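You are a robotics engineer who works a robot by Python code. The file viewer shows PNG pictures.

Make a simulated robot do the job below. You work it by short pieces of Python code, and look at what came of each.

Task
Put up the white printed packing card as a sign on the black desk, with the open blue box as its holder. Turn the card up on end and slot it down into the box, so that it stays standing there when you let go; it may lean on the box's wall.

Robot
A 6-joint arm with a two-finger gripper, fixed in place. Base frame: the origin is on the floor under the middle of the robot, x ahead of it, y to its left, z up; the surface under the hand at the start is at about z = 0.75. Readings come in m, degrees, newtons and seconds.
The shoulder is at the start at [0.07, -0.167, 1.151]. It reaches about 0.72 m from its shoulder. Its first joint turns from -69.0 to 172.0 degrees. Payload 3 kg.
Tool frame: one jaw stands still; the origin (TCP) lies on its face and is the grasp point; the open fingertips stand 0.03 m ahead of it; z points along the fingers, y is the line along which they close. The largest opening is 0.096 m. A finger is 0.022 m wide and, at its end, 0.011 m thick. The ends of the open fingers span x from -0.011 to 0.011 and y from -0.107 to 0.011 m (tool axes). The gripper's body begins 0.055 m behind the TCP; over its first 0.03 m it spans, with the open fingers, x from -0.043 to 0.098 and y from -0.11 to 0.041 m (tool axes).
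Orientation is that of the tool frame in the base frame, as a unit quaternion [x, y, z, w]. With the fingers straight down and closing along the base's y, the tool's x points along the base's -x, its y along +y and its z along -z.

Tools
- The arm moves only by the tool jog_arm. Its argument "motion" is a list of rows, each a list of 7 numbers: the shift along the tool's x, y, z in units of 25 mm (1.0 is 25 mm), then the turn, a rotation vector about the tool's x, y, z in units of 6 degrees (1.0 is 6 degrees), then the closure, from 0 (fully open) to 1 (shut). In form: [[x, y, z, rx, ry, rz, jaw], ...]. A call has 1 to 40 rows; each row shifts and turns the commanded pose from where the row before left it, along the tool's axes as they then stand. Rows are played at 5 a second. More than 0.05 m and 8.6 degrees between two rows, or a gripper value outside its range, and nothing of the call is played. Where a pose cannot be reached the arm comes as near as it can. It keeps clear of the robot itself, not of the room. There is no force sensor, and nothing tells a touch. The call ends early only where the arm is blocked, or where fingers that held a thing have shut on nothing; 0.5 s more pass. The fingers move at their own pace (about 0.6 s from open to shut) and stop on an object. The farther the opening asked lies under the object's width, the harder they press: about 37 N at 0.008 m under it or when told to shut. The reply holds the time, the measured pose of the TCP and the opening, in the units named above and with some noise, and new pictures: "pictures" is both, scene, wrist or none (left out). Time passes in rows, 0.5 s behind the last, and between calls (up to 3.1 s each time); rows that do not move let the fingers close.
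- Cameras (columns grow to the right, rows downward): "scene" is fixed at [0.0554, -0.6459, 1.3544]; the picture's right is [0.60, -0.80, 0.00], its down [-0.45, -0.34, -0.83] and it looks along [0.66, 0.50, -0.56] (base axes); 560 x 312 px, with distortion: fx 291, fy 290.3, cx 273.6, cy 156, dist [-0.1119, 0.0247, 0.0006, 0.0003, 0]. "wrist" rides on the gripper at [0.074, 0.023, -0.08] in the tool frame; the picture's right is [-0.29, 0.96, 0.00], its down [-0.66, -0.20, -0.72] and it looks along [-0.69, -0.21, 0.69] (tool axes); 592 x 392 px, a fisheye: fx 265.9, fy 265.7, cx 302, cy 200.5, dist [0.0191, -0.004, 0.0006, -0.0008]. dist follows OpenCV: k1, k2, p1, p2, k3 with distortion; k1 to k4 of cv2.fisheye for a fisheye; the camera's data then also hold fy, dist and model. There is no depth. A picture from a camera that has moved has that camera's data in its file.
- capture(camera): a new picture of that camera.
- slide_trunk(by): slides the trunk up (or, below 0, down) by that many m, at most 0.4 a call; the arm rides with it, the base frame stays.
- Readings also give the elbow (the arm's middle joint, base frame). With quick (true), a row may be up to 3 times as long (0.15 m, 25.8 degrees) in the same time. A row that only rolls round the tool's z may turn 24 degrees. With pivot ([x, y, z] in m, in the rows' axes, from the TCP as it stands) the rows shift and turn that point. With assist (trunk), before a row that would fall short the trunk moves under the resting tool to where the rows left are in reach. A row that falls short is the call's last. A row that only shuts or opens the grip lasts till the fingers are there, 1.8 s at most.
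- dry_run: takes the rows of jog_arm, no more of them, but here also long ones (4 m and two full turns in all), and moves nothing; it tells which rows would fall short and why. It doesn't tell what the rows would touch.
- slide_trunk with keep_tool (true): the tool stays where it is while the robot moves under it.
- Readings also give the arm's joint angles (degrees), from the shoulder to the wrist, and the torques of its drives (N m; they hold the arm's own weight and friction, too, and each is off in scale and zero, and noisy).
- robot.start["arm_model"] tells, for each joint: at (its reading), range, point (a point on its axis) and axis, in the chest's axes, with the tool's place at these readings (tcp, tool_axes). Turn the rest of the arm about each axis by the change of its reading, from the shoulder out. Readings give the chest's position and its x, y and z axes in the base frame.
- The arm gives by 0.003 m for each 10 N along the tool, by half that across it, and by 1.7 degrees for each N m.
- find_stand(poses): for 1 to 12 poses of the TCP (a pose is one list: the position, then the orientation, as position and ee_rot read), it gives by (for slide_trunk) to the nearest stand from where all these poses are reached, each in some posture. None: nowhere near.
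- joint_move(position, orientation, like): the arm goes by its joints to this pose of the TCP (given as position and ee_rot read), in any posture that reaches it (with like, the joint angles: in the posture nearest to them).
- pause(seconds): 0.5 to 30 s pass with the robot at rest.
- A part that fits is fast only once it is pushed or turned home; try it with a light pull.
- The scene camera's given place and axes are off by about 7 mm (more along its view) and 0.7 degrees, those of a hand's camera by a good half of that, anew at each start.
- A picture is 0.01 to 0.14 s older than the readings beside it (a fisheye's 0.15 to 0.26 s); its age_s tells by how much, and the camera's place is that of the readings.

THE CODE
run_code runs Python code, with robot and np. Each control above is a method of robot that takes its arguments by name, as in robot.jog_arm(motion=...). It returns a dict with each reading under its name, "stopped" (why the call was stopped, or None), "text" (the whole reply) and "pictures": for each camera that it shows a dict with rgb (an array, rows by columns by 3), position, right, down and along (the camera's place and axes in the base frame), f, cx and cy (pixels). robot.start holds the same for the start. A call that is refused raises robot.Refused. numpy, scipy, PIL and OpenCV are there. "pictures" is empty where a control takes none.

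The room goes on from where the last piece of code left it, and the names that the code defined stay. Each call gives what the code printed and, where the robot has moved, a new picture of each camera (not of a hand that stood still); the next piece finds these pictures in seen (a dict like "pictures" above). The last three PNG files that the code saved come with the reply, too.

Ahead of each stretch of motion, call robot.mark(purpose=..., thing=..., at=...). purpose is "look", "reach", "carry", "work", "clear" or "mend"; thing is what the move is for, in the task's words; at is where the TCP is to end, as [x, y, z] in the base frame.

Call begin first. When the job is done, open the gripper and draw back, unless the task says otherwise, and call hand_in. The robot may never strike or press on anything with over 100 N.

Request:
begin()

```text
The code runs in /workdir/runs/start0.
time_s: 0.0
position: [0.3515, -0.3795, 1.1577]
ee_rot: [0.0, 1.0, 0.001, 0.0]
opening: 0.0961
joint angles: [4.6, 138.7, 0.0, 102.7, 138.6, -85.1, 8.4]
joint torques: [5.89, 7.21, -0.01, -3.7, -1.01, -0.06, 0.06]
elbow: [0.0824, -0.34, 1.3496]
trunk travel left (down, up): [-0.729, 0.211]
chest position: [0.0002, -0.003, 1.1525]
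chest axes: [[1.0, -0.0002, -0.0002], [0.0002, 1.0, 0.0025], [0.0002, -0.0025, 1.0]]
at 0 s; pictures: scene, wrist
```

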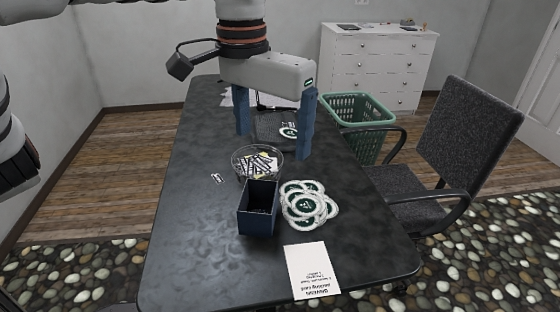

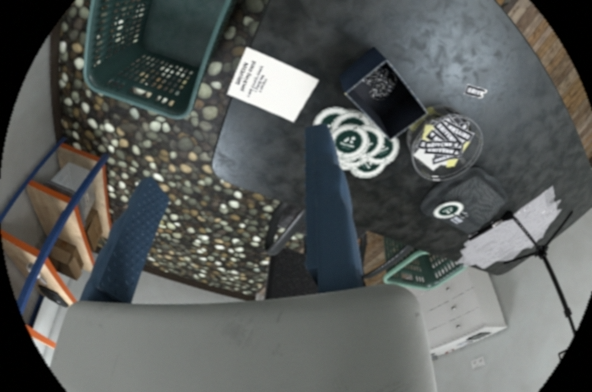

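```python
import numpy as np, cv2, json
from PIL import Image
S=robot.start
print({k:(v if k!='pictures' else None) for k,v in S.items()})
for c,p in S['pictures'].items():
    print(c,{k:v for k,v in p.items() if k!='rgb'})
sc=S['pictures']['scene']; wr=S['pictures']['wrist']
def crop(p,x0,y0,x1,y1,s,name):
    im=Image.fromarray(np.asarray(p['rgb']).astype(np.uint8)).crop((x0,y0,x1,y1)).resize(((x1-x0)*s,(y1-y0)*s),Image.BICUBIC); im.save(name)
crop(sc,200,130,380,312,6,'a.png')
crop(wr,200,20,500,220,4,'b.png')
crop(sc,0,0,560,312,2,'c.png')
```

```text
{'stopped': None, 'text': 'time_s: 0.0\nposition: [0.3515, -0.3795, 1.1577]\nee_rot: [0.0, 1.0, 0.001, 0.0]\nopening: 0.0961\njoint angles: [4.6, 138.7, 0.0, 102.7, 138.6, -85.1, 8.4]\njoint torques: [5.89, 7.21, -0.01, -3.7, -1.01, -0.06, 0.06]\nelbow: [0.0824, -0.34, 1.3496]\ntrunk travel left (down, up): [-0.729, 0.211]\nchest position: [0.0002, -0.003, 1.1525]\nchest axes: [[1.0, -0.0002, -0.0002], [0.0002, 1.0, 0.0025], [0.0002, -0.0025, 1.0]]', 'time_s': 0.0, 'position': [0.3515, -0.3795, 1.1577], 'ee_rot': [0.0, 1.0, 0.001, 0.0], 'opening': 0.0961, 'joint angles': [4.6, 138.7, 0.0, 102.7, 138.6, -85.1, 8.4], 'joint torques': [5.89, 7.21, -0.01, -3.7, -1.01, -0.06, 0.06], 'elbow': [0.0824, -0.34, 1.3496], 'trunk travel left (down, up)': [-0.729, 0.211], 'chest position': [0.0002, -0.003, 1.1525], 'chest axes': [[1.0, -0.0002, -0.0002], [0.0002, 1.0, 0.0025], [0.0002, -0.0025, 1.0]], 'pictures': None, 'arm_model': {'at': [4.6, 138.69, 0.0, 102.65, 138.59, -85.06, 8.36], 'range': [[-66.0, 170.0], [-23.0, 147.0], [0.0, 0.0], [2.0, 144.0], [-164.0, 164.0], [-115.0, 115.0], [-172.0, 172.0]], 'point': [[0.0698, -0.0998, 0.0002], [0.0698, -0.1641, 0.0004], [0.065, -0.216, 0.0595], [0.0814, -0.3369, 0.1996], [0.1683, -0.3425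, 0.2131], [0.3518, -0.3732, 0.198], [0.3519, -0.3734, 0.143]], 'axis': [[0.0, -1.0, 0.0025], [-0.9968, -0.0002, -0.0804], [0.0, 0.0, 0.0], [-0.0531, 0.7528, 0.6562], [0.9858, 0.1444, -0.0859], [0.1453, -0.9894, 0.0038], [0.0007, -0.0038, -1.0]], 'slides': [False, False, False, False, False, False, False], 'tcp': [0.352, -0.3739, 0.008], 'tool_axes': [[-1.0, 0.0001, -0.0007], [0.0001, 1.0, -0.0038], [0.0007, -0.0038, -1.0]]}}
scene {'position': array([ 0.0554, -0.6459,  1.3544]), 'right': array([ 0.5995, -0.8004,  0.    ]), 'down': array([-0.4491, -0.3363, -0.8278]), 'along': array([ 0.6625,  0.4962, -0.561 ]), 'f': 291.0, 'cx': 273.6, 'cy': 156.0, 'fy': 290.3, 'dist': array([-0.1119,  0.0247,  0.0006,  0.0003,  0.    ]), 'model': 'radial', 'age_s': 0.082}
wrist {'position': array([ 0.277 , -0.3563,  1.2359]), 'right': array([0.2938, 0.9559, 0.0015]), 'down': array([ 0.6604, -0.2041,  0.7227]), 'along': array([ 0.691 , -0.2114, -0.6913]), 'f': 265.9, 'cx': 302.0, 'cy': 200.5, 'fy': 265.7, 'dist': array([ 0.0191, -0.004 ,  0.0006, -0.0008]), 'model': 'fisheye', 'age_s': 0.192}
at 0 s; pictures: a.png, b.png, c.png
```

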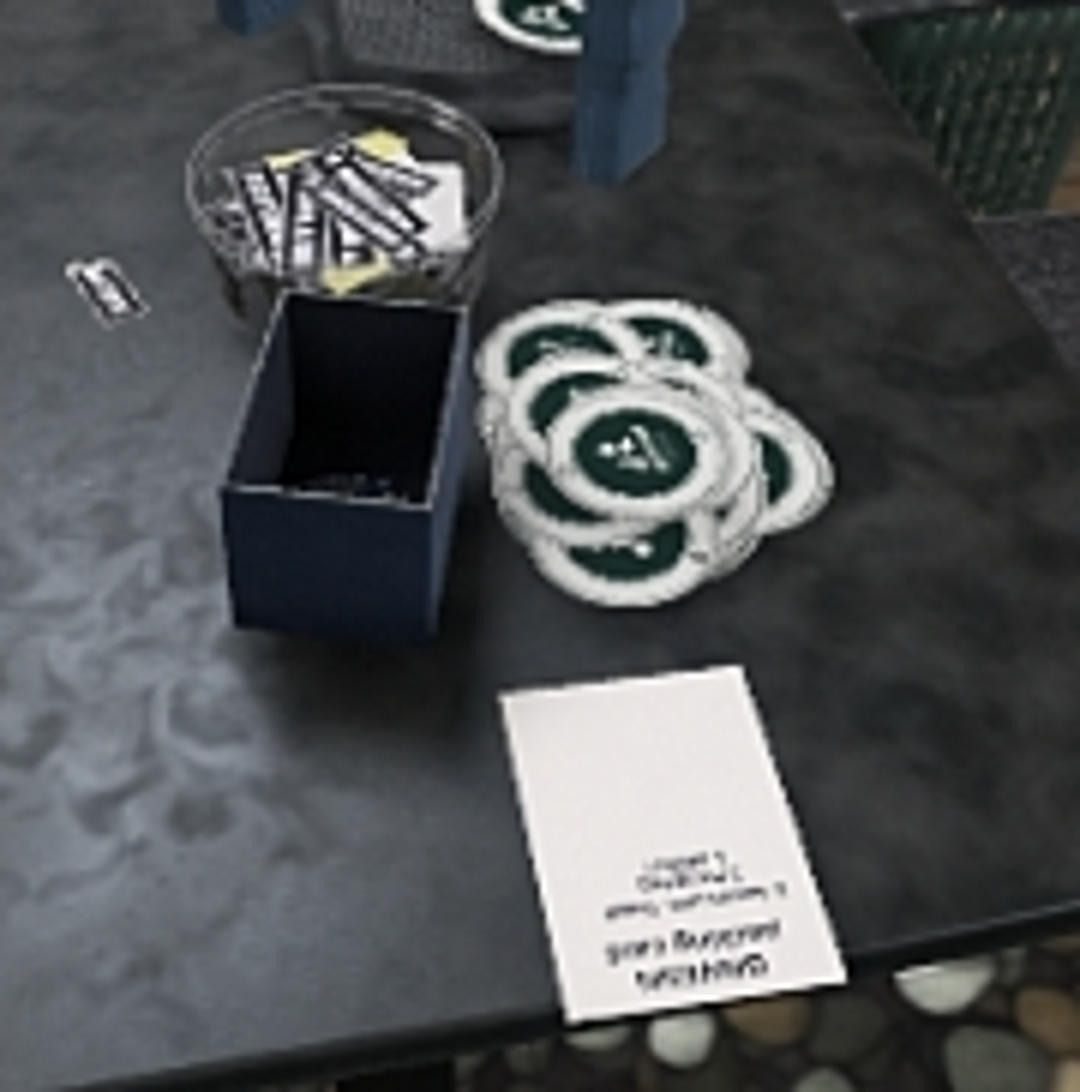

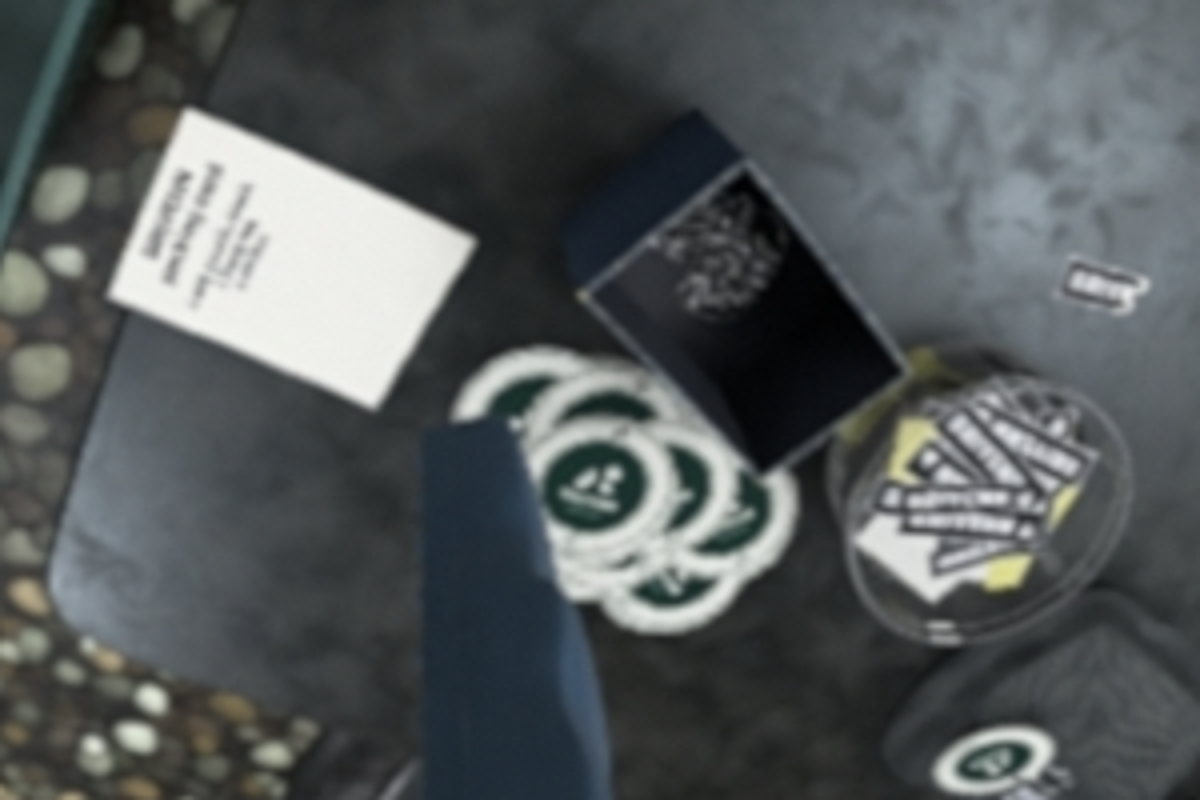

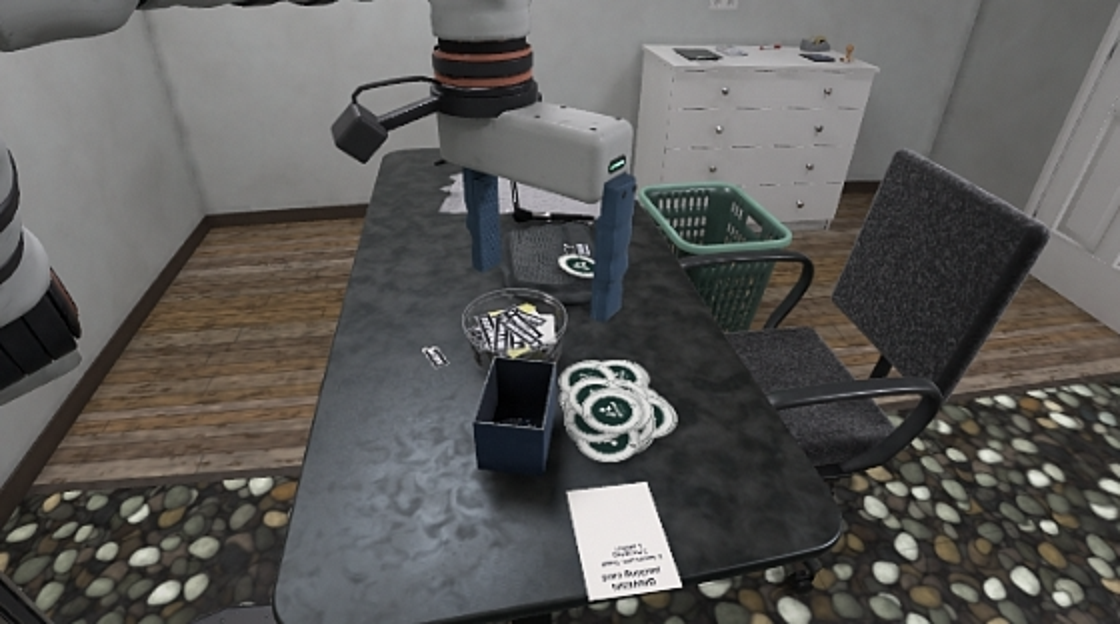

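```python
from scipy.spatial.transform import Rotation as Rot
from scipy.optimize import least_squares
np.set_printoptions(precision=4,suppress=True,linewidth=150)
def KK(p): return np.array([[p['f'],0,p['cx']],[0,p.get('fy',p['f']),p['cy']],[0,0,1.]])
def RC(p): return np.array([p['right'],p['down'],p['along']],float).T
def ray(p,uv):
    a=np.array(uv,float).reshape(-1,1,2)
    if p['model']=='fisheye': n=cv2.fisheye.undistortPoints(a,KK(p),np.array(p['dist'],float))
    else: n=cv2.undistortPoints(a,KK(p),np.array(p['dist'],float))
    n=n.reshape(-1,2); d=np.c_[n,np.ones(len(n))]@RC(p).T
    d/=np.linalg.norm(d,axis=1)[:,None]
    return d[0] if np.ndim(uv)==1 else d
def proj(p,X):
    X=np.atleast_2d(X).astype(float); c=(X-np.array(p['position']))@RC(p)
    if p['model']=='fisheye':
        r=np.hypot(c[:,0],c[:,1]); th=np.arctan2(r,c[:,2]); k=p['dist']
        td=th*(1+k[0]*th**2+k[1]*th**4+k[2]*th**6+k[3]*th**8)
        return np.c_[p['f']*td*c[:,0]/r+p['cx'],p['fy']*td*c[:,1]/r+p['cy']]
    return cv2.projectPoints(c,np.zeros(3),np.zeros(3),KK(p),np.array(p['dist'],float))[0].reshape(-1,2)
def onz(p,uv,z):
    d=ray(p,uv); o=np.array(p['position']); return o+d*((z-o[2])/d[...,2])[...,None]
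def tri(obs):
    A=np.zeros((3,3));b=np.zeros(3)
    for p,uv in obs:
        d=ray(p,uv);M=np.eye(3)-np.outer(d,d);A+=M;b+=M@np.array(p['position'])
    X=np.linalg.solve(A,b)
    return X,[float(np.linalg.norm(proj(p,X)[0]-uv).round(2)) for p,uv in obs]
fa=lambda x,y:np.array([200+x/6-.5,130+y/6-.5]); fb=lambda x,y:np.array([200+x/4-.5,20+y/4-.5])
pts={'cardFL':((499,694),(478,240)),'cardFR':((742,665),(376,411)),'cardNR':((847,981),(108,297)),'cardNL':((567,1023),(187,106)),
'boxNL':((222,488),(746,161)),'boxNR':((430,506),(583,296)),'boxFR':((466,306),(762,476)),'boxFL':((283,291),(908,371)),'boxNLb':((236,627),(697,110)),'boxNRb':((432,642),(562,225))}
P0={}
for k,(a,b) in pts.items():
    X,e=tri([(sc,fa(*a)),(wr,fb(*b))]);P0[k]=X
    print(k,X,e,onz(sc,fa(*a),.75),onz(wr,fb(*b),.75))
for a,b in [('cardFL','cardFR'),('cardNL','cardNR'),('cardFL','cardNL'),('cardFR','cardNR'),('boxNL','boxNR'),('boxFL','boxFR'),('boxNL','boxFL'),('boxNR','boxFR')]:
    d=P0[b]-P0[a];print(a,b,np.linalg.norm(d),np.degrees(np.arctan2(d[1],d[0])))
print('edge scene',[onz(sc,fa(*a),.75) for a in [(100,1078),(555,1003),(840,950),(1075,898)]])
print('edge wrist',[onz(wr,fb(*a),.75) for a in [(245,5),(205,108),(126,315),(60,520)]])
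```

```text
cardFL [ 0.4552 -0.3769  0.7534] [0.57, 0.79] [ 0.456  -0.3749  0.75  ] [ 0.4579 -0.3778  0.75  ]
cardFR [ 0.5316 -0.4519  0.7519] [0.48, 0.63] [ 0.5316 -0.451   0.75  ] [ 0.5339 -0.4529  0.75  ]
cardNR [ 0.4267 -0.557   0.7481] [0.96, 1.09] [ 0.4233 -0.5565  0.75  ] [ 0.4281 -0.5575  0.75  ]
cardNL [ 0.3514 -0.482   0.7481] [0.93, 1.11] [ 0.3485 -0.4816  0.75  ] [ 0.3529 -0.4827  0.75  ]
boxNL [ 0.4138 -0.2659  0.843 ] [0.91, 1.45] [ 0.4764 -0.1957  0.75  ] [ 0.4486 -0.2459  0.75  ]
boxNR [ 0.4561 -0.3395  0.843 ] [0.45, 0.7] [ 0.5276 -0.2835  0.75  ] [ 0.4998 -0.3362  0.75  ]
boxFR [ 0.5583 -0.2802  0.8507] [0.48, 0.71] [ 0.6608 -0.2072  0.75  ] [ 0.63   -0.2598  0.75  ]
boxFL [ 0.5128 -0.2119  0.8573] [0.31, 0.53] [ 0.6104 -0.118   0.75  ] [ 0.5808 -0.1714  0.75  ]
boxNLb [ 0.4158 -0.2639  0.7542] [1.01, 1.44] [ 0.4158 -0.26    0.75  ] [ 0.4193 -0.2645  0.75  ]
boxNRb [ 0.4583 -0.3377  0.7556] [0.17, 0.26] [ 0.4616 -0.3347  0.75  ] [ 0.4609 -0.3378  0.75  ]
cardFL cardFR 0.10707108996354091 -44.481856606867325
cardNL cardNR 0.10626291549627419 -44.85206416950205
cardFL cardNL 0.1478523707502251 -134.6590656313027
cardFR cardNR 0.1484972969557639 -134.9669650715452
boxNL boxNR 0.08492994258098632 -60.09123750842007
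boxFL boxFR 0.08229987835050077 -56.31654967432098
boxNL boxFL 0.11368745969447734 28.605930362002105
boxNR boxFR 0.11839961789733439 30.15779995354684
edge scene [array([ 0.2311, -0.3619,  0.75  ]), array([ 0.3524, -0.4737,  0.75  ]), array([ 0.4332, -0.5485,  0.75  ]), array([ 0.5062, -0.6134,  0.75  ])]
edge wrist [array([ 0.3181, -0.4417,  0.75  ]), array([ 0.3567, -0.4755,  0.75  ]), array([ 0.4405, -0.5532,  0.75  ]), array([ 0.5421, -0.6465,  0.75  ])]
at 0 s; pictures: none, as the robot has not moved
```

```python
def ortho(p,c,ex,ey,w,h,res,name=None,gamma=1):
    c=np.array(c,float);ex=np.array(ex,float);ey=np.array(ey,float)
    W=int(w/res);H=int(h/res)
    u,v=np.meshgrid((np.arange(W)-W/2)*res,(np.arange(H)-H/2)*res)
    X=c+u.reshape(-1,1)*ex+v.reshape(-1,1)*ey
    uv=proj(p,X).reshape(H,W,2).astype(np.float32)
    im=cv2.remap(np.asarray(p['rgb']).astype(np.uint8),uv[...,0],uv[...,1],cv2.INTER_CUBIC)
    im=(255*(im/255.)**gamma).astype(np.uint8)
    if name: Image.fromarray(im).save(name)
    return im
s=np.sqrt(.5)
c=[0.389,-0.5195,0.751]
a=ortho(sc,c,[s,-s,0],[-s,-s,0],.5,.16,.0004,gamma=.6);b=ortho(wr,c,[s,-s,0],[-s,-s,0],.5,.16,.0004,gamma=.6)
Image.fromarray(np.vstack([a,b])).save('a.png')
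def cropg(p,x0,y0,x1,y1,s,name,g=.6):
    im=(255*(np.asarray(p['rgb'])/255.)**g).astype(np.uint8)
    Image.fromarray(im).crop((x0,y0,x1,y1)).resize(((x1-x0)*s,(y1-y0)*s),Image.BICUBIC).save(name)
cropg(wr,0,0,592,392,2,'b.png')
cropg(sc,150,0,350,170,6,'c.png',.8)
AM=S['arm_model']
def fk(q,chest=None,full=False):
    chest=np.array(S['chest position']) if chest is None else np.array(chest)
    CA=np.array(S['chest axes']).T
    R=np.eye(3);t=np.zeros(3);P=[]
    for i in range(7):
        ax=np.array(AM['axis'][i]);pt=np.array(AM['point'][i])
        P.append(chest+CA@(R@pt+t))
        if np.linalg.norm(ax)<.5: continue
        Ri=Rot.from_rotvec(ax/np.linalg.norm(ax)*np.radians(q[i]-AM['at'][i])).as_matrix()
        t=t+R@(pt-Ri@pt);R=R@Ri
    p=chest+CA@(R@np.array(AM['tcp'])+t);Rt=CA@R@np.array(AM['tool_axes']).T
    return (p,Rt,np.array(P)) if full else (p,Rt)
print(fk(S['joint angles'],full=True))
```

```text
(array([ 0.3519, -0.3768,  1.1593]), array([[-1.    ,  0.0005, -0.0009],
       [ 0.0005,  1.    , -0.0014],
       [ 0.0009, -0.0015, -1.    ]]), array([[ 0.07  , -0.1028,  1.1524],
       [ 0.07  , -0.1671,  1.1525],
       [ 0.0652, -0.2192,  1.2115],
       [ 0.0816, -0.3404,  1.3513],
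       [ 0.1685, -0.346 ,  1.3647],
       [ 0.352 , -0.3766,  1.3493],
       [ 0.352 , -0.3767,  1.2943]]))
at 0 s; pictures: a.png, b.png, c.png
```

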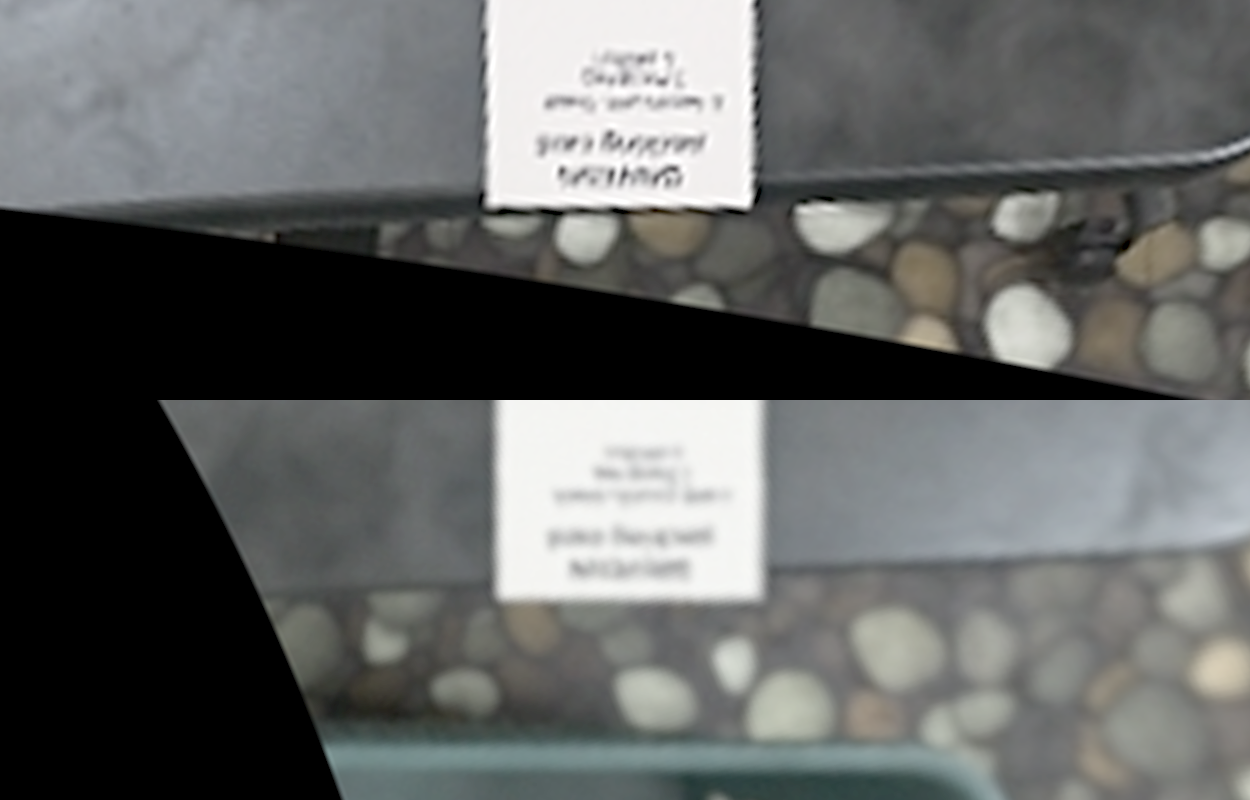

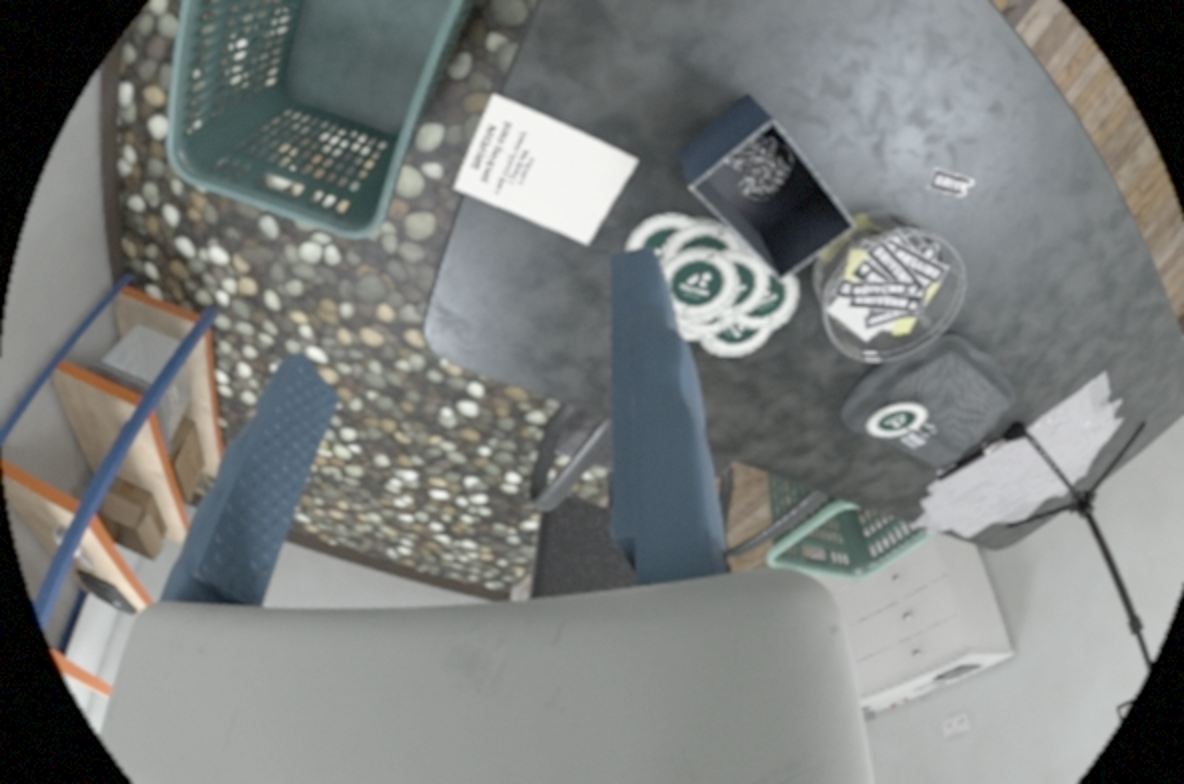

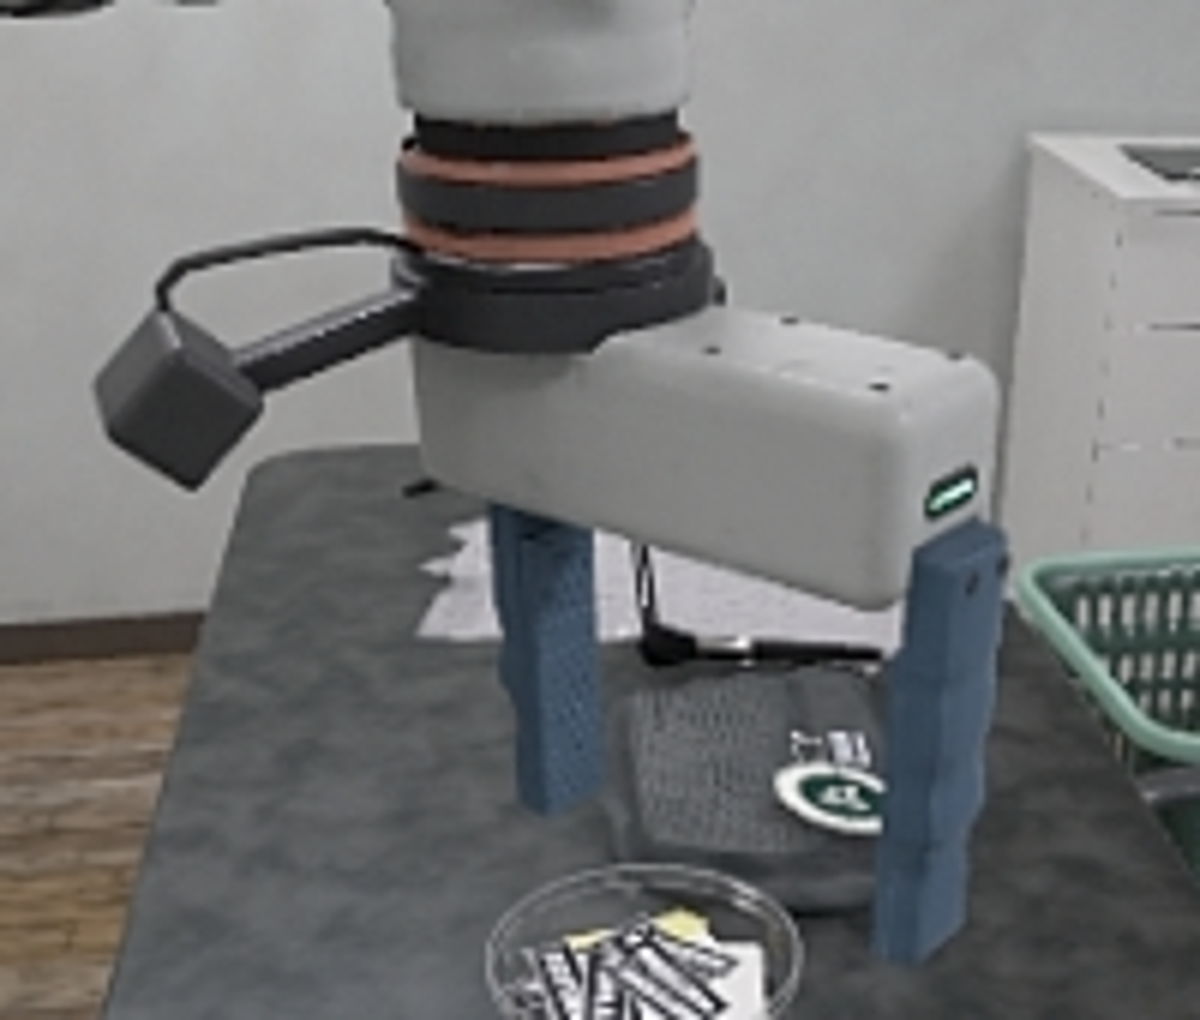

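```python
rng_=np.array(AM['range']);idx=[0,1,3,4,5,6]
def ik(p,R,dz=0,q0=None,n=25,chest=None):
    ch=(np.array(S['chest position'])+[0,0,dz]) if chest is None else chest
    sols=[];rs=np.random.RandomState(0)
    def f(x):
        q=np.zeros(7);q[idx]=x;pp,RR=fk(q,ch)
        return np.r_[(pp-p),0.2*Rot.from_matrix(RR@R.T).as_rotvec()]
    for k in range(n if q0 is None else 1):
        x0=rs.uniform(rng_[idx,0],rng_[idx,1]) if q0 is None else np.clip(np.array(q0)[idx],rng_[idx,0]+.01,rng_[idx,1]-.01)
        r=least_squares(f,x0,bounds=(rng_[idx,0],rng_[idx,1]),max_nfev=40)
        q=np.zeros(7);q[idx]=r.x
        if q0 is not None: return q,np.linalg.norm(r.fun)
        if np.linalg.norm(r.fun)<1e-3 and not any(np.abs(q-s_).max()<2 for s_ in sols): sols.append(q)
    return sols
def frame(z,y):
    z=np.array(z,float);z/=np.linalg.norm(z);y=np.array(y,float);y=y-z*(y@z);y/=np.linalg.norm(y)
    return np.array([np.cross(y,z),y,z]).T
def hdir(a,pitch=0): 
    a=np.radians(a);b=np.radians(pitch);return np.array([np.cos(a)*np.cos(b),np.sin(a)*np.cos(b),-np.sin(b)])
def pose(p,R): return [float(v) for v in np.r_[p,Rot.from_matrix(R).as_quat()]]
tip=np.array([0.395,-0.513,0.751])
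for yaw in (47,35,25,10):
  for up in (1,-1):
    R=frame(hdir(yaw),[0,0,up]);p=tip-0.03*R[:,2]
    r=robot.find_stand(poses=[pose(p,R),pose(p-0.025*hdir(47),R)])
    print(yaw,up,r['text'])
    for dz in (-.2,-.3,-.4):
        print('   ',dz,[q.round(0) for q in ik(p,R,dz,n=10)])
```

```text
47 1 by: None
    -0.2 []
    -0.3 []
    -0.4 [array([  62.,   77.,    0.,   27.,  126., -111.,   19.])]
47 -1 by: None
    -0.2 []
    -0.3 []
    -0.4 [array([-63., 104.,   0.,  27.,  55., 111., -20.]), array([  62.,   77.,    0.,   27.,  126., -111., -161.])]
35 1 by: None
    -0.2 [array([ 20.,  69.,   0.,  20., 152., -98., -12.])]
    -0.3 []
    -0.4 []
35 -1 by: None
    -0.2 []
    -0.3 []
    -0.4 []
25 1 by: -0.2
    -0.2 [array([ -30.,   83.,    0.,   45., -156.,  -77.,  -27.]), array([-39.,  73.,   0.,  59.,  26.,  72., 137.])]
    -0.3 []
    -0.4 []
25 -1 by: -0.2
    -0.2 [array([-39.,  73.,   0.,  59.,  26.,  72., -43.]), array([ -30.,   83.,    0.,   45., -156.,  -77.,  153.])]
    -0.3 []
    -0.4 []
10 1 by: -0.1
    -0.2 []
    -0.3 []
    -0.4 []
10 -1 by: -0.1
    -0.2 []
    -0.3 []
    -0.4 []
at 0 s; pictures: scene, wrist
```

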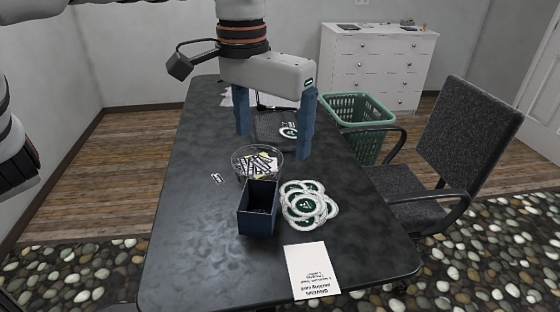

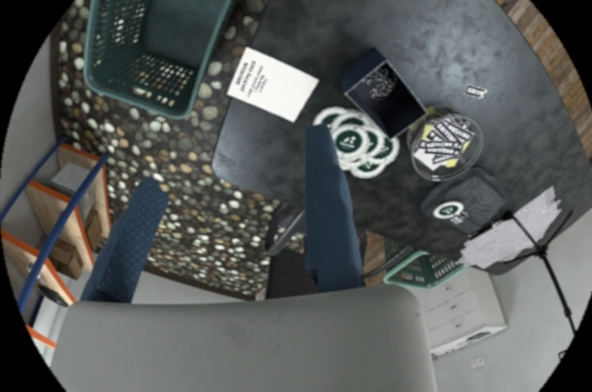

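```python
AX=np.array(AM['axis']);PT=np.array(AM['point']);AT=np.array(AM['at']);CA=np.array(S['chest axes']).T;CH0=np.array(S['chest position'])
def rod(a,th):
    K=np.array([[0,-a[2],a[1]],[a[2],0,-a[0]],[-a[1],a[0],0]]);return np.eye(3)+np.sin(th)*K+(1-np.cos(th))*K@K
def fkj(q,ch):
    R=np.eye(3);t=np.zeros(3);P=[];A=[]
    for i in idx:
        a=AX[i]/np.linalg.norm(AX[i]);P.append(ch+CA@(R@PT[i]+t));A.append(CA@R@a)
        Ri=rod(a,np.radians(q[i]-AT[i]));t=t+R@(PT[i]-Ri@PT[i]);R=R@Ri
    p=ch+CA@(R@np.array(AM['tcp'])+t);Rt=CA@R@np.array(AM['tool_axes']).T
    P=np.array(P);A=np.array(A)
    return p,Rt,np.vstack([np.cross(A,p-P).T,0.2*A.T]),P
def ik1(p,R,dz,q0,it=60):
    ch=CH0+[0,0,dz];q=np.array(q0,float)
    for k in range(it):
        pp,RR,J,_=fkj(q,ch);e=np.r_[p-pp,0.2*cv2.Rodrigues(R@RR.T)[0].ravel()]
        if np.linalg.norm(e)<1e-4:break
        d=np.degrees(J.T@np.linalg.solve(J@J.T+1e-5*np.eye(6)+0.02*(e@e)*np.eye(6),e))
        m=np.abs(d).max()
        if m>25:d*=25/m
        q[idx]=np.clip(q[idx]+d,rng_[idx,0],rng_[idx,1])
    return q,np.linalg.norm(e)
def iks(p,R,dz,n=30):
    rs=np.random.RandomState(1);out=[]
    for k in range(n):
        q,e=ik1(p,R,dz,rs.uniform(rng_[:,0],rng_[:,1]))
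        if e<5e-4 and not any(np.abs(q-o).max()<3 for o in out):out.append(q)
    return out
for yaw in (47,42,37,30):
    R=frame(hdir(yaw),[0,0,1]);p=tip-0.03*R[:,2]
    print(yaw,robot.find_stand(poses=[pose(p,R)])['text'],robot.find_stand(poses=[pose(p,R),pose(p-0.015*hdir(47),R)])['text'])
    for dz in (-.2,-.25,-.3,-.35,-.4,-.45):
        print('   ',dz,[list(q[idx].round(0).astype(int).tolist()) for q in iks(p,R,dz)])
```

```text
47 by: None by: None
    -0.2 []
    -0.25 []
    -0.3 []
    -0.35 []
    -0.4 [[62, 77, 27, 126, -111, 19], [-63, 103, 27, 55, 111, 160]]
    -0.45 []
42 by: None by: None
    -0.2 []
    -0.25 []
    -0.3 [[19, 79, 31, 158, -100, 1]]
    -0.35 [[-58, 106, 19, -124, -109, -8], [-36, 90, 41, 26, 96, 157]]
    -0.4 [[-24, 103, 28, -152, -102, 0], [-10, 86, 37, 5, 96, 171]]
    -0.45 [[-19, 107, 25, -154, -102, 7], [33, 90, 41, 156, -96, 22]]
37 by: -0.5 by: None
    -0.2 []
    -0.25 [[10, 64, 22, -23, 98, 160]]
    -0.3 [[-47, 100, 32, -137, -97, -17], [-26, 93, 37, -158, -92, -13]]
    -0.35 []
    -0.4 []
    -0.45 []
30 by: None by: None
    -0.2 [[-9, 62, 36, -6, 84, 152]]
    -0.25 []
    -0.3 []
    -0.35 []
    -0.4 []
    -0.45 []
at 0 s; pictures: scene, wrist
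```

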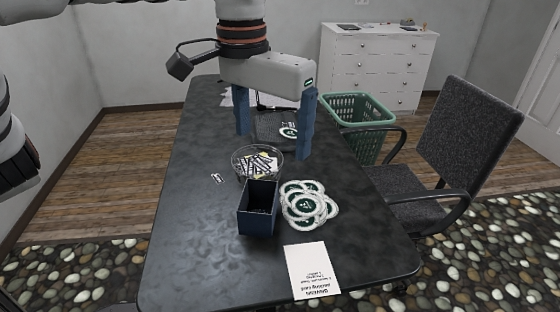

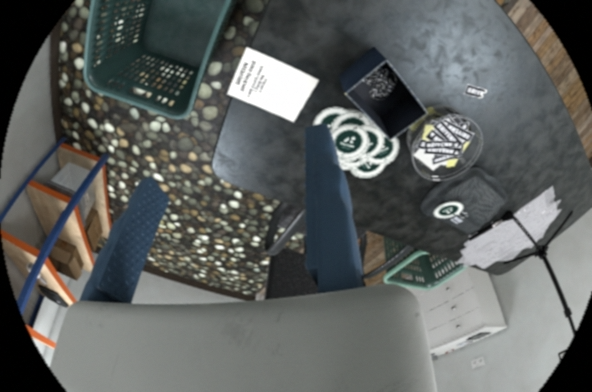

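```python
q0=np.array(S['joint angles'])
sh=np.array([0.07,-0.1671,1.1525])
for q4 in (2,10,15,20,25,30,35,40,50):
    q=q0.copy();q[3]=q4;print(q4,np.linalg.norm(fkj(q,CH0)[3][4]-sh).round(4),end='; ')
print()
nn=hdir(47.5);ee=hdir(-42.5)
mid=np.array([0.389,-0.5195,0.751])+0.010*nn
for off in (0,-0.015,-0.03):
  for yaw in (47,44,41):
    R=frame(hdir(yaw),[0,0,1]);p=mid+off*ee-0.03*R[:,2]
    print(off,yaw,robot.find_stand(poses=[pose(p,R)])['text'],robot.find_stand(poses=[pose(p,R),pose(p-0.02*nn,R)])['text'])
    for dz in (-.22,-.25,-.28,-.31,-.34):
        o=[]
        for pp in (p,p-0.02*nn+[0,0,.01],p-0.02*nn+[0,0,.04]):
            q,e=ik1(pp,R,dz,[20,75,0,35,150,-100,0],150);o.append(str(q[idx].round(0).astype(int).tolist()) if e<5e-4 else 'x%.3f'%e)
        print('    ',dz,*o)
```

```text
2 0.5286; 10 0.5331; 15 0.5346; 20 0.5351; 25 0.5346; 30 0.5331; 35 0.5306; 40 0.527; 50 0.517; 
0 47 by: None by: None
     -0.22 x0.060 x0.064 x0.053
     -0.25 x0.044 x0.053 x0.042
     -0.28 x0.043 x0.042 x0.037
     -0.31 x0.027 x0.037 x0.027
     -0.34 x0.005 x0.027 x0.024
0 44 by: None by: None
     -0.22 x0.050 x0.056 x0.044
     -0.25 x0.032 x0.044 x0.033
     -0.28 x0.011 x0.033 x0.018
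     -0.31 [33, 76, 26, 146, -105, 4] x0.018 x0.001
     -0.34 [27, 81, 32, 154, -101, 7] x0.001 [53, 79, 25, 132, -110, 15]
0 41 by: None by: None
     -0.22 x0.031 x0.042 x0.028
     -0.25 x0.003 x0.028 x0.001
     -0.28 [17, 77, 30, 158, -99, -2] x0.001 [24, 81, 27, 155, -103, 3]
     -0.31 x0.025 [24, 81, 27, 155, -103, 3] [18, 85, 31, 163, -100, 6]
     -0.34 x0.056 [18, 85, 31, 163, -100, 6] x0.011
-0.015 47 by: None by: None
     -0.22 x0.042 x0.048 x0.035
     -0.25 x0.027 x0.035 x0.029
     -0.28 x0.001 x0.029 x0.010
     -0.31 [25, 78, 29, 153, -106, 3] x0.010 [44, 79, 24, 139, -112, 10]
     -0.34 [20, 83, 34, 161, -103, 6] [44, 79, 24, 139, -112, 10] [42, 82, 28, 144, -110, 14]
-0.015 44 by: None by: None
     -0.22 x0.026 x0.037 x0.021
     -0.25 [28, 72, 21, 146, -107, -5] x0.021 [31, 76, 21, 146, -109, 0]
     -0.28 [12, 79, 32, 164, -101, -3] [31, 76, 21, 146, -109, 0] [17, 83, 29, 162, -105, 2]
     -0.31 x0.048 [17, 83, 29, 162, -105, 2] x0.030
     -0.34 x0.073 x0.030 x0.044
-0.015 41 by: -0.5 by: None
     -0.22 [22, 70, 21, 150, -104, -9] x0.018 [16, 77, 24, 159, -104, -5]
     -0.25 x0.024 [16, 77, 24, 159, -104, -5] x0.046
     -0.28 x0.075 x0.046 x0.078
     -0.31 x0.100 x0.078 x0.089
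     -0.34 x0.107 x0.089 x0.089
-0.03 47 by: None by: None
     -0.22 x0.021 x0.032 x0.012
     -0.25 [19, 74, 26, 155, -107, -5] x0.012 [20, 79, 25, 157, -110, -1]
     -0.28 x0.024 [20, 79, 25, 157, -110, -1] x0.026
     -0.31 x0.067 x0.026 x0.056
     -0.34 x0.086 x0.056 x0.063
-0.03 44 by: None by: None
     -0.22 [14, 72, 26, 157, -104, -10] x0.011 x0.004
     -0.25 x0.042 x0.004 x0.064
     -0.28 x0.088 x0.064 x0.089
     -0.31 x0.108 x0.089 x0.097
     -0.34 x0.114 x0.097 x0.095
-0.03 41 by: None by: None
     -0.22 x0.045 x0.017 x0.079
     -0.25 x0.097 x0.079 x0.107
     -0.28 x0.122 x0.107 x0.116
     -0.31 x0.131 x0.116 x0.117
     -0.34 x0.130 x0.117 x0.112
at 0 s; pictures: scene, wrist
```

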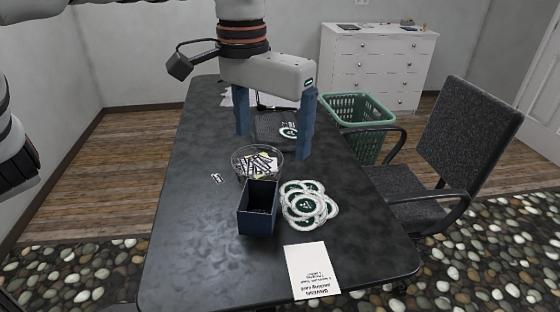

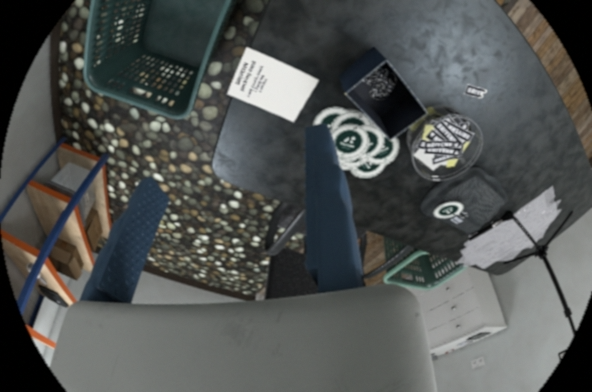

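```python
W=seen['wrist'];SC=seen['scene']
cropg(W,70,0,270,130,6,'a.png',.6)
o=ortho(W,[0.3,-0.8,0],ee,-nn,1.6,1.3,.0015,'b.png',.6)
for yaw in (36,33,30,27):
    R=frame(hdir(yaw),[0,0,1]);p=mid+0.0*ee-0.03*R[:,2]-0.011*np.sin(np.radians(47.5-yaw))*nn
    print(yaw,robot.find_stand(poses=[pose(p,R)])['text'],robot.find_stand(poses=[pose(p,R),pose(p-0.03*R[:,2],R)])['text'])
    for dz in (-.14,-.16,-.18,-.2,-.22,-.24,-.26):
        o=[]
        for pp in (p,p-0.03*R[:,2]+[0,0,.008],p-0.05*R[:,2]+[0,0,.008]):
            q,e=ik1(pp,R,dz,[0,65,0,40,-20,90,150],150);o.append(str(q[idx].round(0).astype(int).tolist()) if e<5e-4 else 'x%.3f'%e)
        print('    ',dz,*o)
```

```text
36 by: None by: None
     -0.14 x0.056 x0.063 x0.066
     -0.16 x0.048 x0.056 x0.063
     -0.18 x0.040 x0.049 x0.046
     -0.2 x0.008 x0.088 x0.047
     -0.22 x0.017 x0.013 x0.044
     -0.24 [8, 63, 23, -21, 97, 159] x0.015 x0.025
     -0.26 [-5, 68, 34, -8, 91, 159] [6, 68, 20, -18, 102, 161] x0.020
33 by: None by: None
     -0.14 x0.047 x0.053 x0.060
     -0.16 x0.036 x0.044 x0.051
     -0.18 x0.021 x0.036 x0.044
     -0.2 [16, 58, 11, -30, 100, 153] x0.007 x0.042
     -0.22 [-2, 63, 30, -13, 90, 156] [3, 64, 20, -17, 99, 156] x0.004
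     -0.24 [-16, 69, 41, 1, 85, 154] [-17, 70, 36, 3, 91, 154] [-3, 67, 21, -10, 101, 157]
     -0.26 x0.006 x0.011 [-42, 80, 42, 27, 93, 147]
30 by: None by: None
     -0.14 x0.039 x0.043 x0.050
     -0.16 x0.008 x0.030 x0.040
     -0.18 [6, 57, 20, -21, 93, 152] x0.002 x0.021
     -0.2 [-8, 62, 35, -7, 85, 152] [-11, 64, 31, -4, 91, 152] [0, 62, 17, -14, 100, 153]
     -0.22 [-22, 69, 46, 7, 80, 149] [-31, 72, 45, 15, 85, 147] [-25, 70, 37, 10, 90, 149]
     -0.24 x0.010 x0.023 x0.015
     -0.26 x0.040 x0.042 x0.035
27 by: -0.2 by: None
     -0.14 x0.005 x0.022 x0.031
     -0.16 [2, 55, 23, -17, 89, 149] [0, 57, 19, -15, 94, 149] x0.009
     -0.18 [-12, 60, 38, -4, 81, 149] [-18, 63, 37, 2, 85, 148] [-15, 62, 30, 0, 90, 149]
     -0.2 [-25, 67, 49, 10, 76, 146] [-37, 72, 50, 22, 81, 141] [-36, 71, 45, 20, 85, 143]
     -0.22 x0.006 x0.026 x0.022
     -0.24 x0.037 x0.046 x0.045
     -0.26 x0.052 x0.057 x0.057
at 0 s; pictures: scene, wrist, a.png, b.png
```

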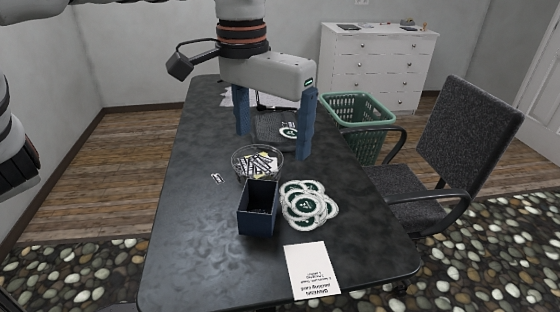

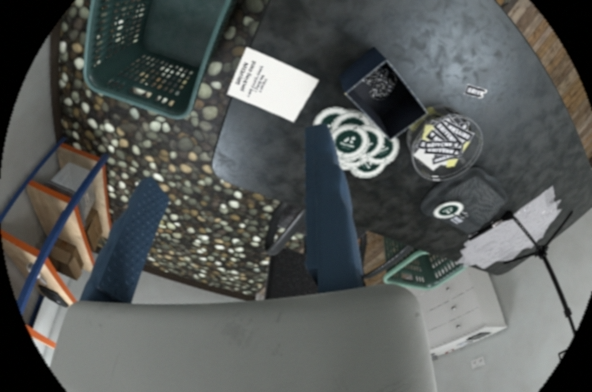

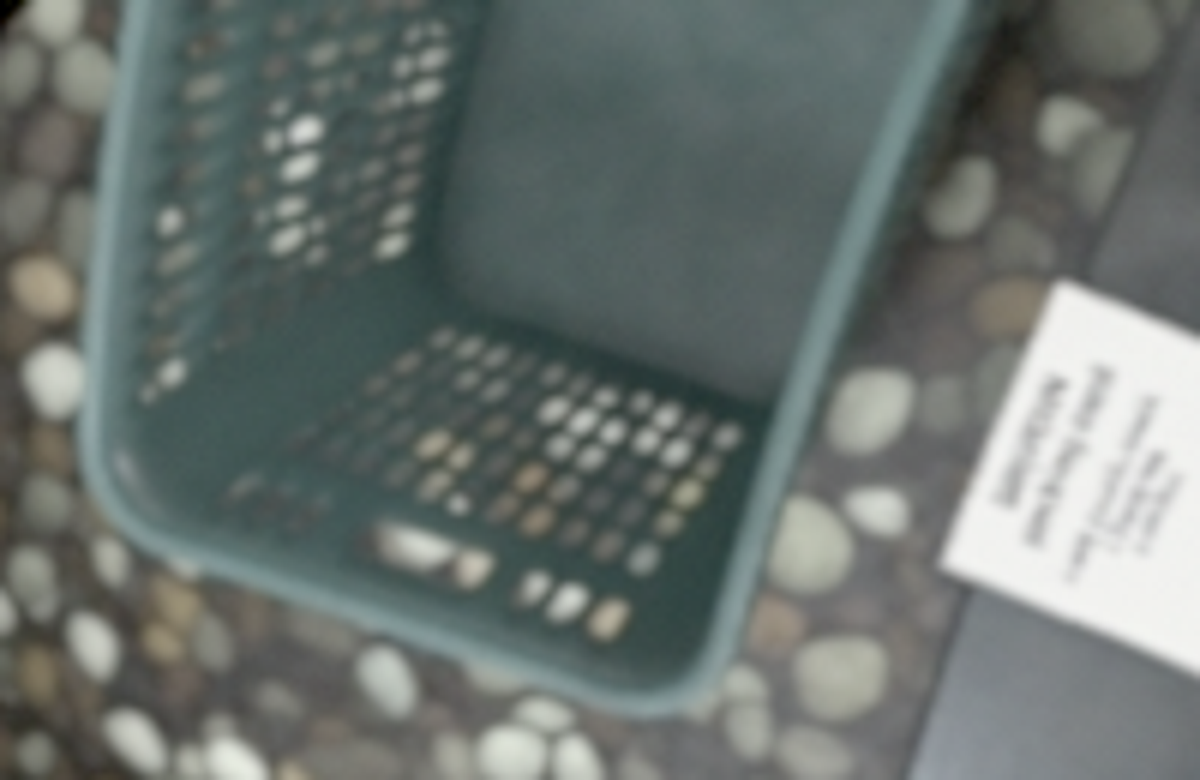

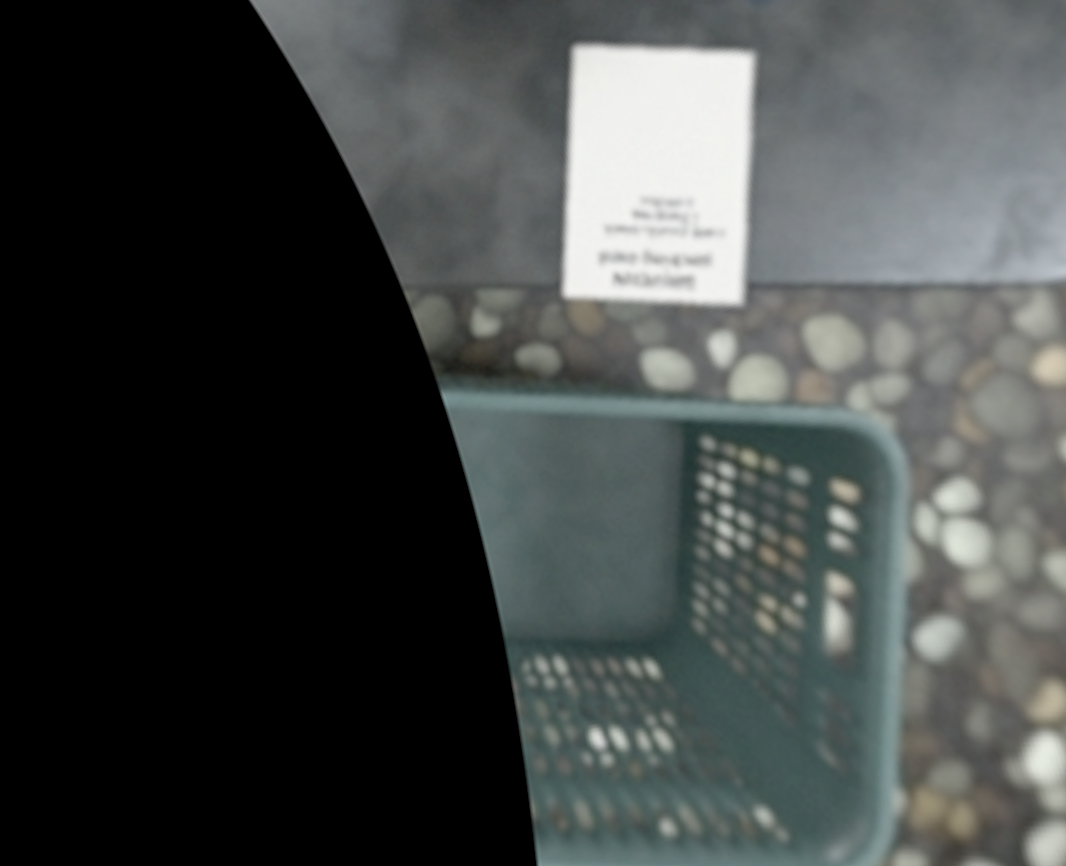

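```python
import time
def gp(yaw,off=0.,up=1):
    R=frame(hdir(yaw),[0,0,up]);p=mid+off*ee-0.03*R[:,2]-0.011*np.sin(np.radians(47.5-yaw))*nn
    return p,R
t=time.time()
for yaw in (42,38,34,30,26):
    p,R=gp(yaw)
    print(yaw,[(round(h,2),robot.find_stand(poses=[pose(p+[0,0,h],R)])['by']) for h in np.arange(.16,.33,.02).tolist()],time.time()-t)
def cur(r): return np.array(r['position']),Rot.from_quat(r['ee_rot']).as_matrix()
def rows_from(p0,R0,path):
    out=[]
    for p,R,j in path:
        out.append([float(v) for v in np.r_[R0.T@(p-p0)/.025,np.degrees(Rot.from_matrix(R0.T@R).as_rotvec())/6,j]]);p0,R0=p,R
    return out
p0,R0=cur(S)
for yaw,h in ((42,.31),(38,.27),(34,.24),(30,.21)):
    p,R=gp(yaw)
    print(yaw,robot.dry_run(motion=rows_from(p0,R0,[(p+[0,0,h],R,0)]))['text'])
```

```text
42 [(0.16, None), (0.18, None), (0.2, None), (0.22, None), (0.24, None), (0.26, None), (0.28, None), (0.3, None), (0.32, None)] 1.391099452972412
38 [(0.16, None), (0.18, None), (0.2, None), (0.22, None), (0.24, None), (0.26, None), (0.28, None), (0.3, None), (0.32, None)] 2.711137294769287
34 [(0.16, -0.1), (0.18, None), (0.2, None), (0.22, None), (0.24, -0.3), (0.26, 0.0), (0.28, None), (0.3, None), (0.32, None)] 4.250015020370483
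30 [(0.16, -0.4), (0.18, -0.4), (0.2, None), (0.22, 0.0), (0.24, None), (0.26, -0.3), (0.28, -0.3), (0.3, None), (0.32, 0.1)] 5.641719102859497
26 [(0.16, None), (0.18, -0.4), (0.2, 0.0), (0.22, -0.4), (0.24, None), (0.26, None), (0.28, -0.3), (0.3, 0.1), (0.32, -0.3)] 6.98117470741272
42 would fall short: row 1 (row 1: the arm can't take that pose from this posture; short by 0.132 m and 72.0 degrees; another posture of the arm reaches the last pose; with assist the robot looks for a place from which the rows are in reach)
38 would fall short: row 1 (row 1: the arm can't take that pose from this posture; short by 0.161 m and 80.0 degrees; another posture of the arm reaches the last pose; with assist the robot looks for a place from which the rows are in reach)
34 would fall short: row 1 (row 1: the arm can't take that pose from this posture; short by 0.183 m and 83.0 degrees; another posture of the arm reaches the last pose; with assist the robot looks for a place from which the rows are in reach)
30 would fall short: row 1 (row 1: the arm can't take that pose from this posture; short by 0.206 m and 86.0 degrees; another posture of the arm reaches the last pose; with assist the robot looks for a place from which the rows are in reach)
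at 0 s; pictures: scene, wrist
```

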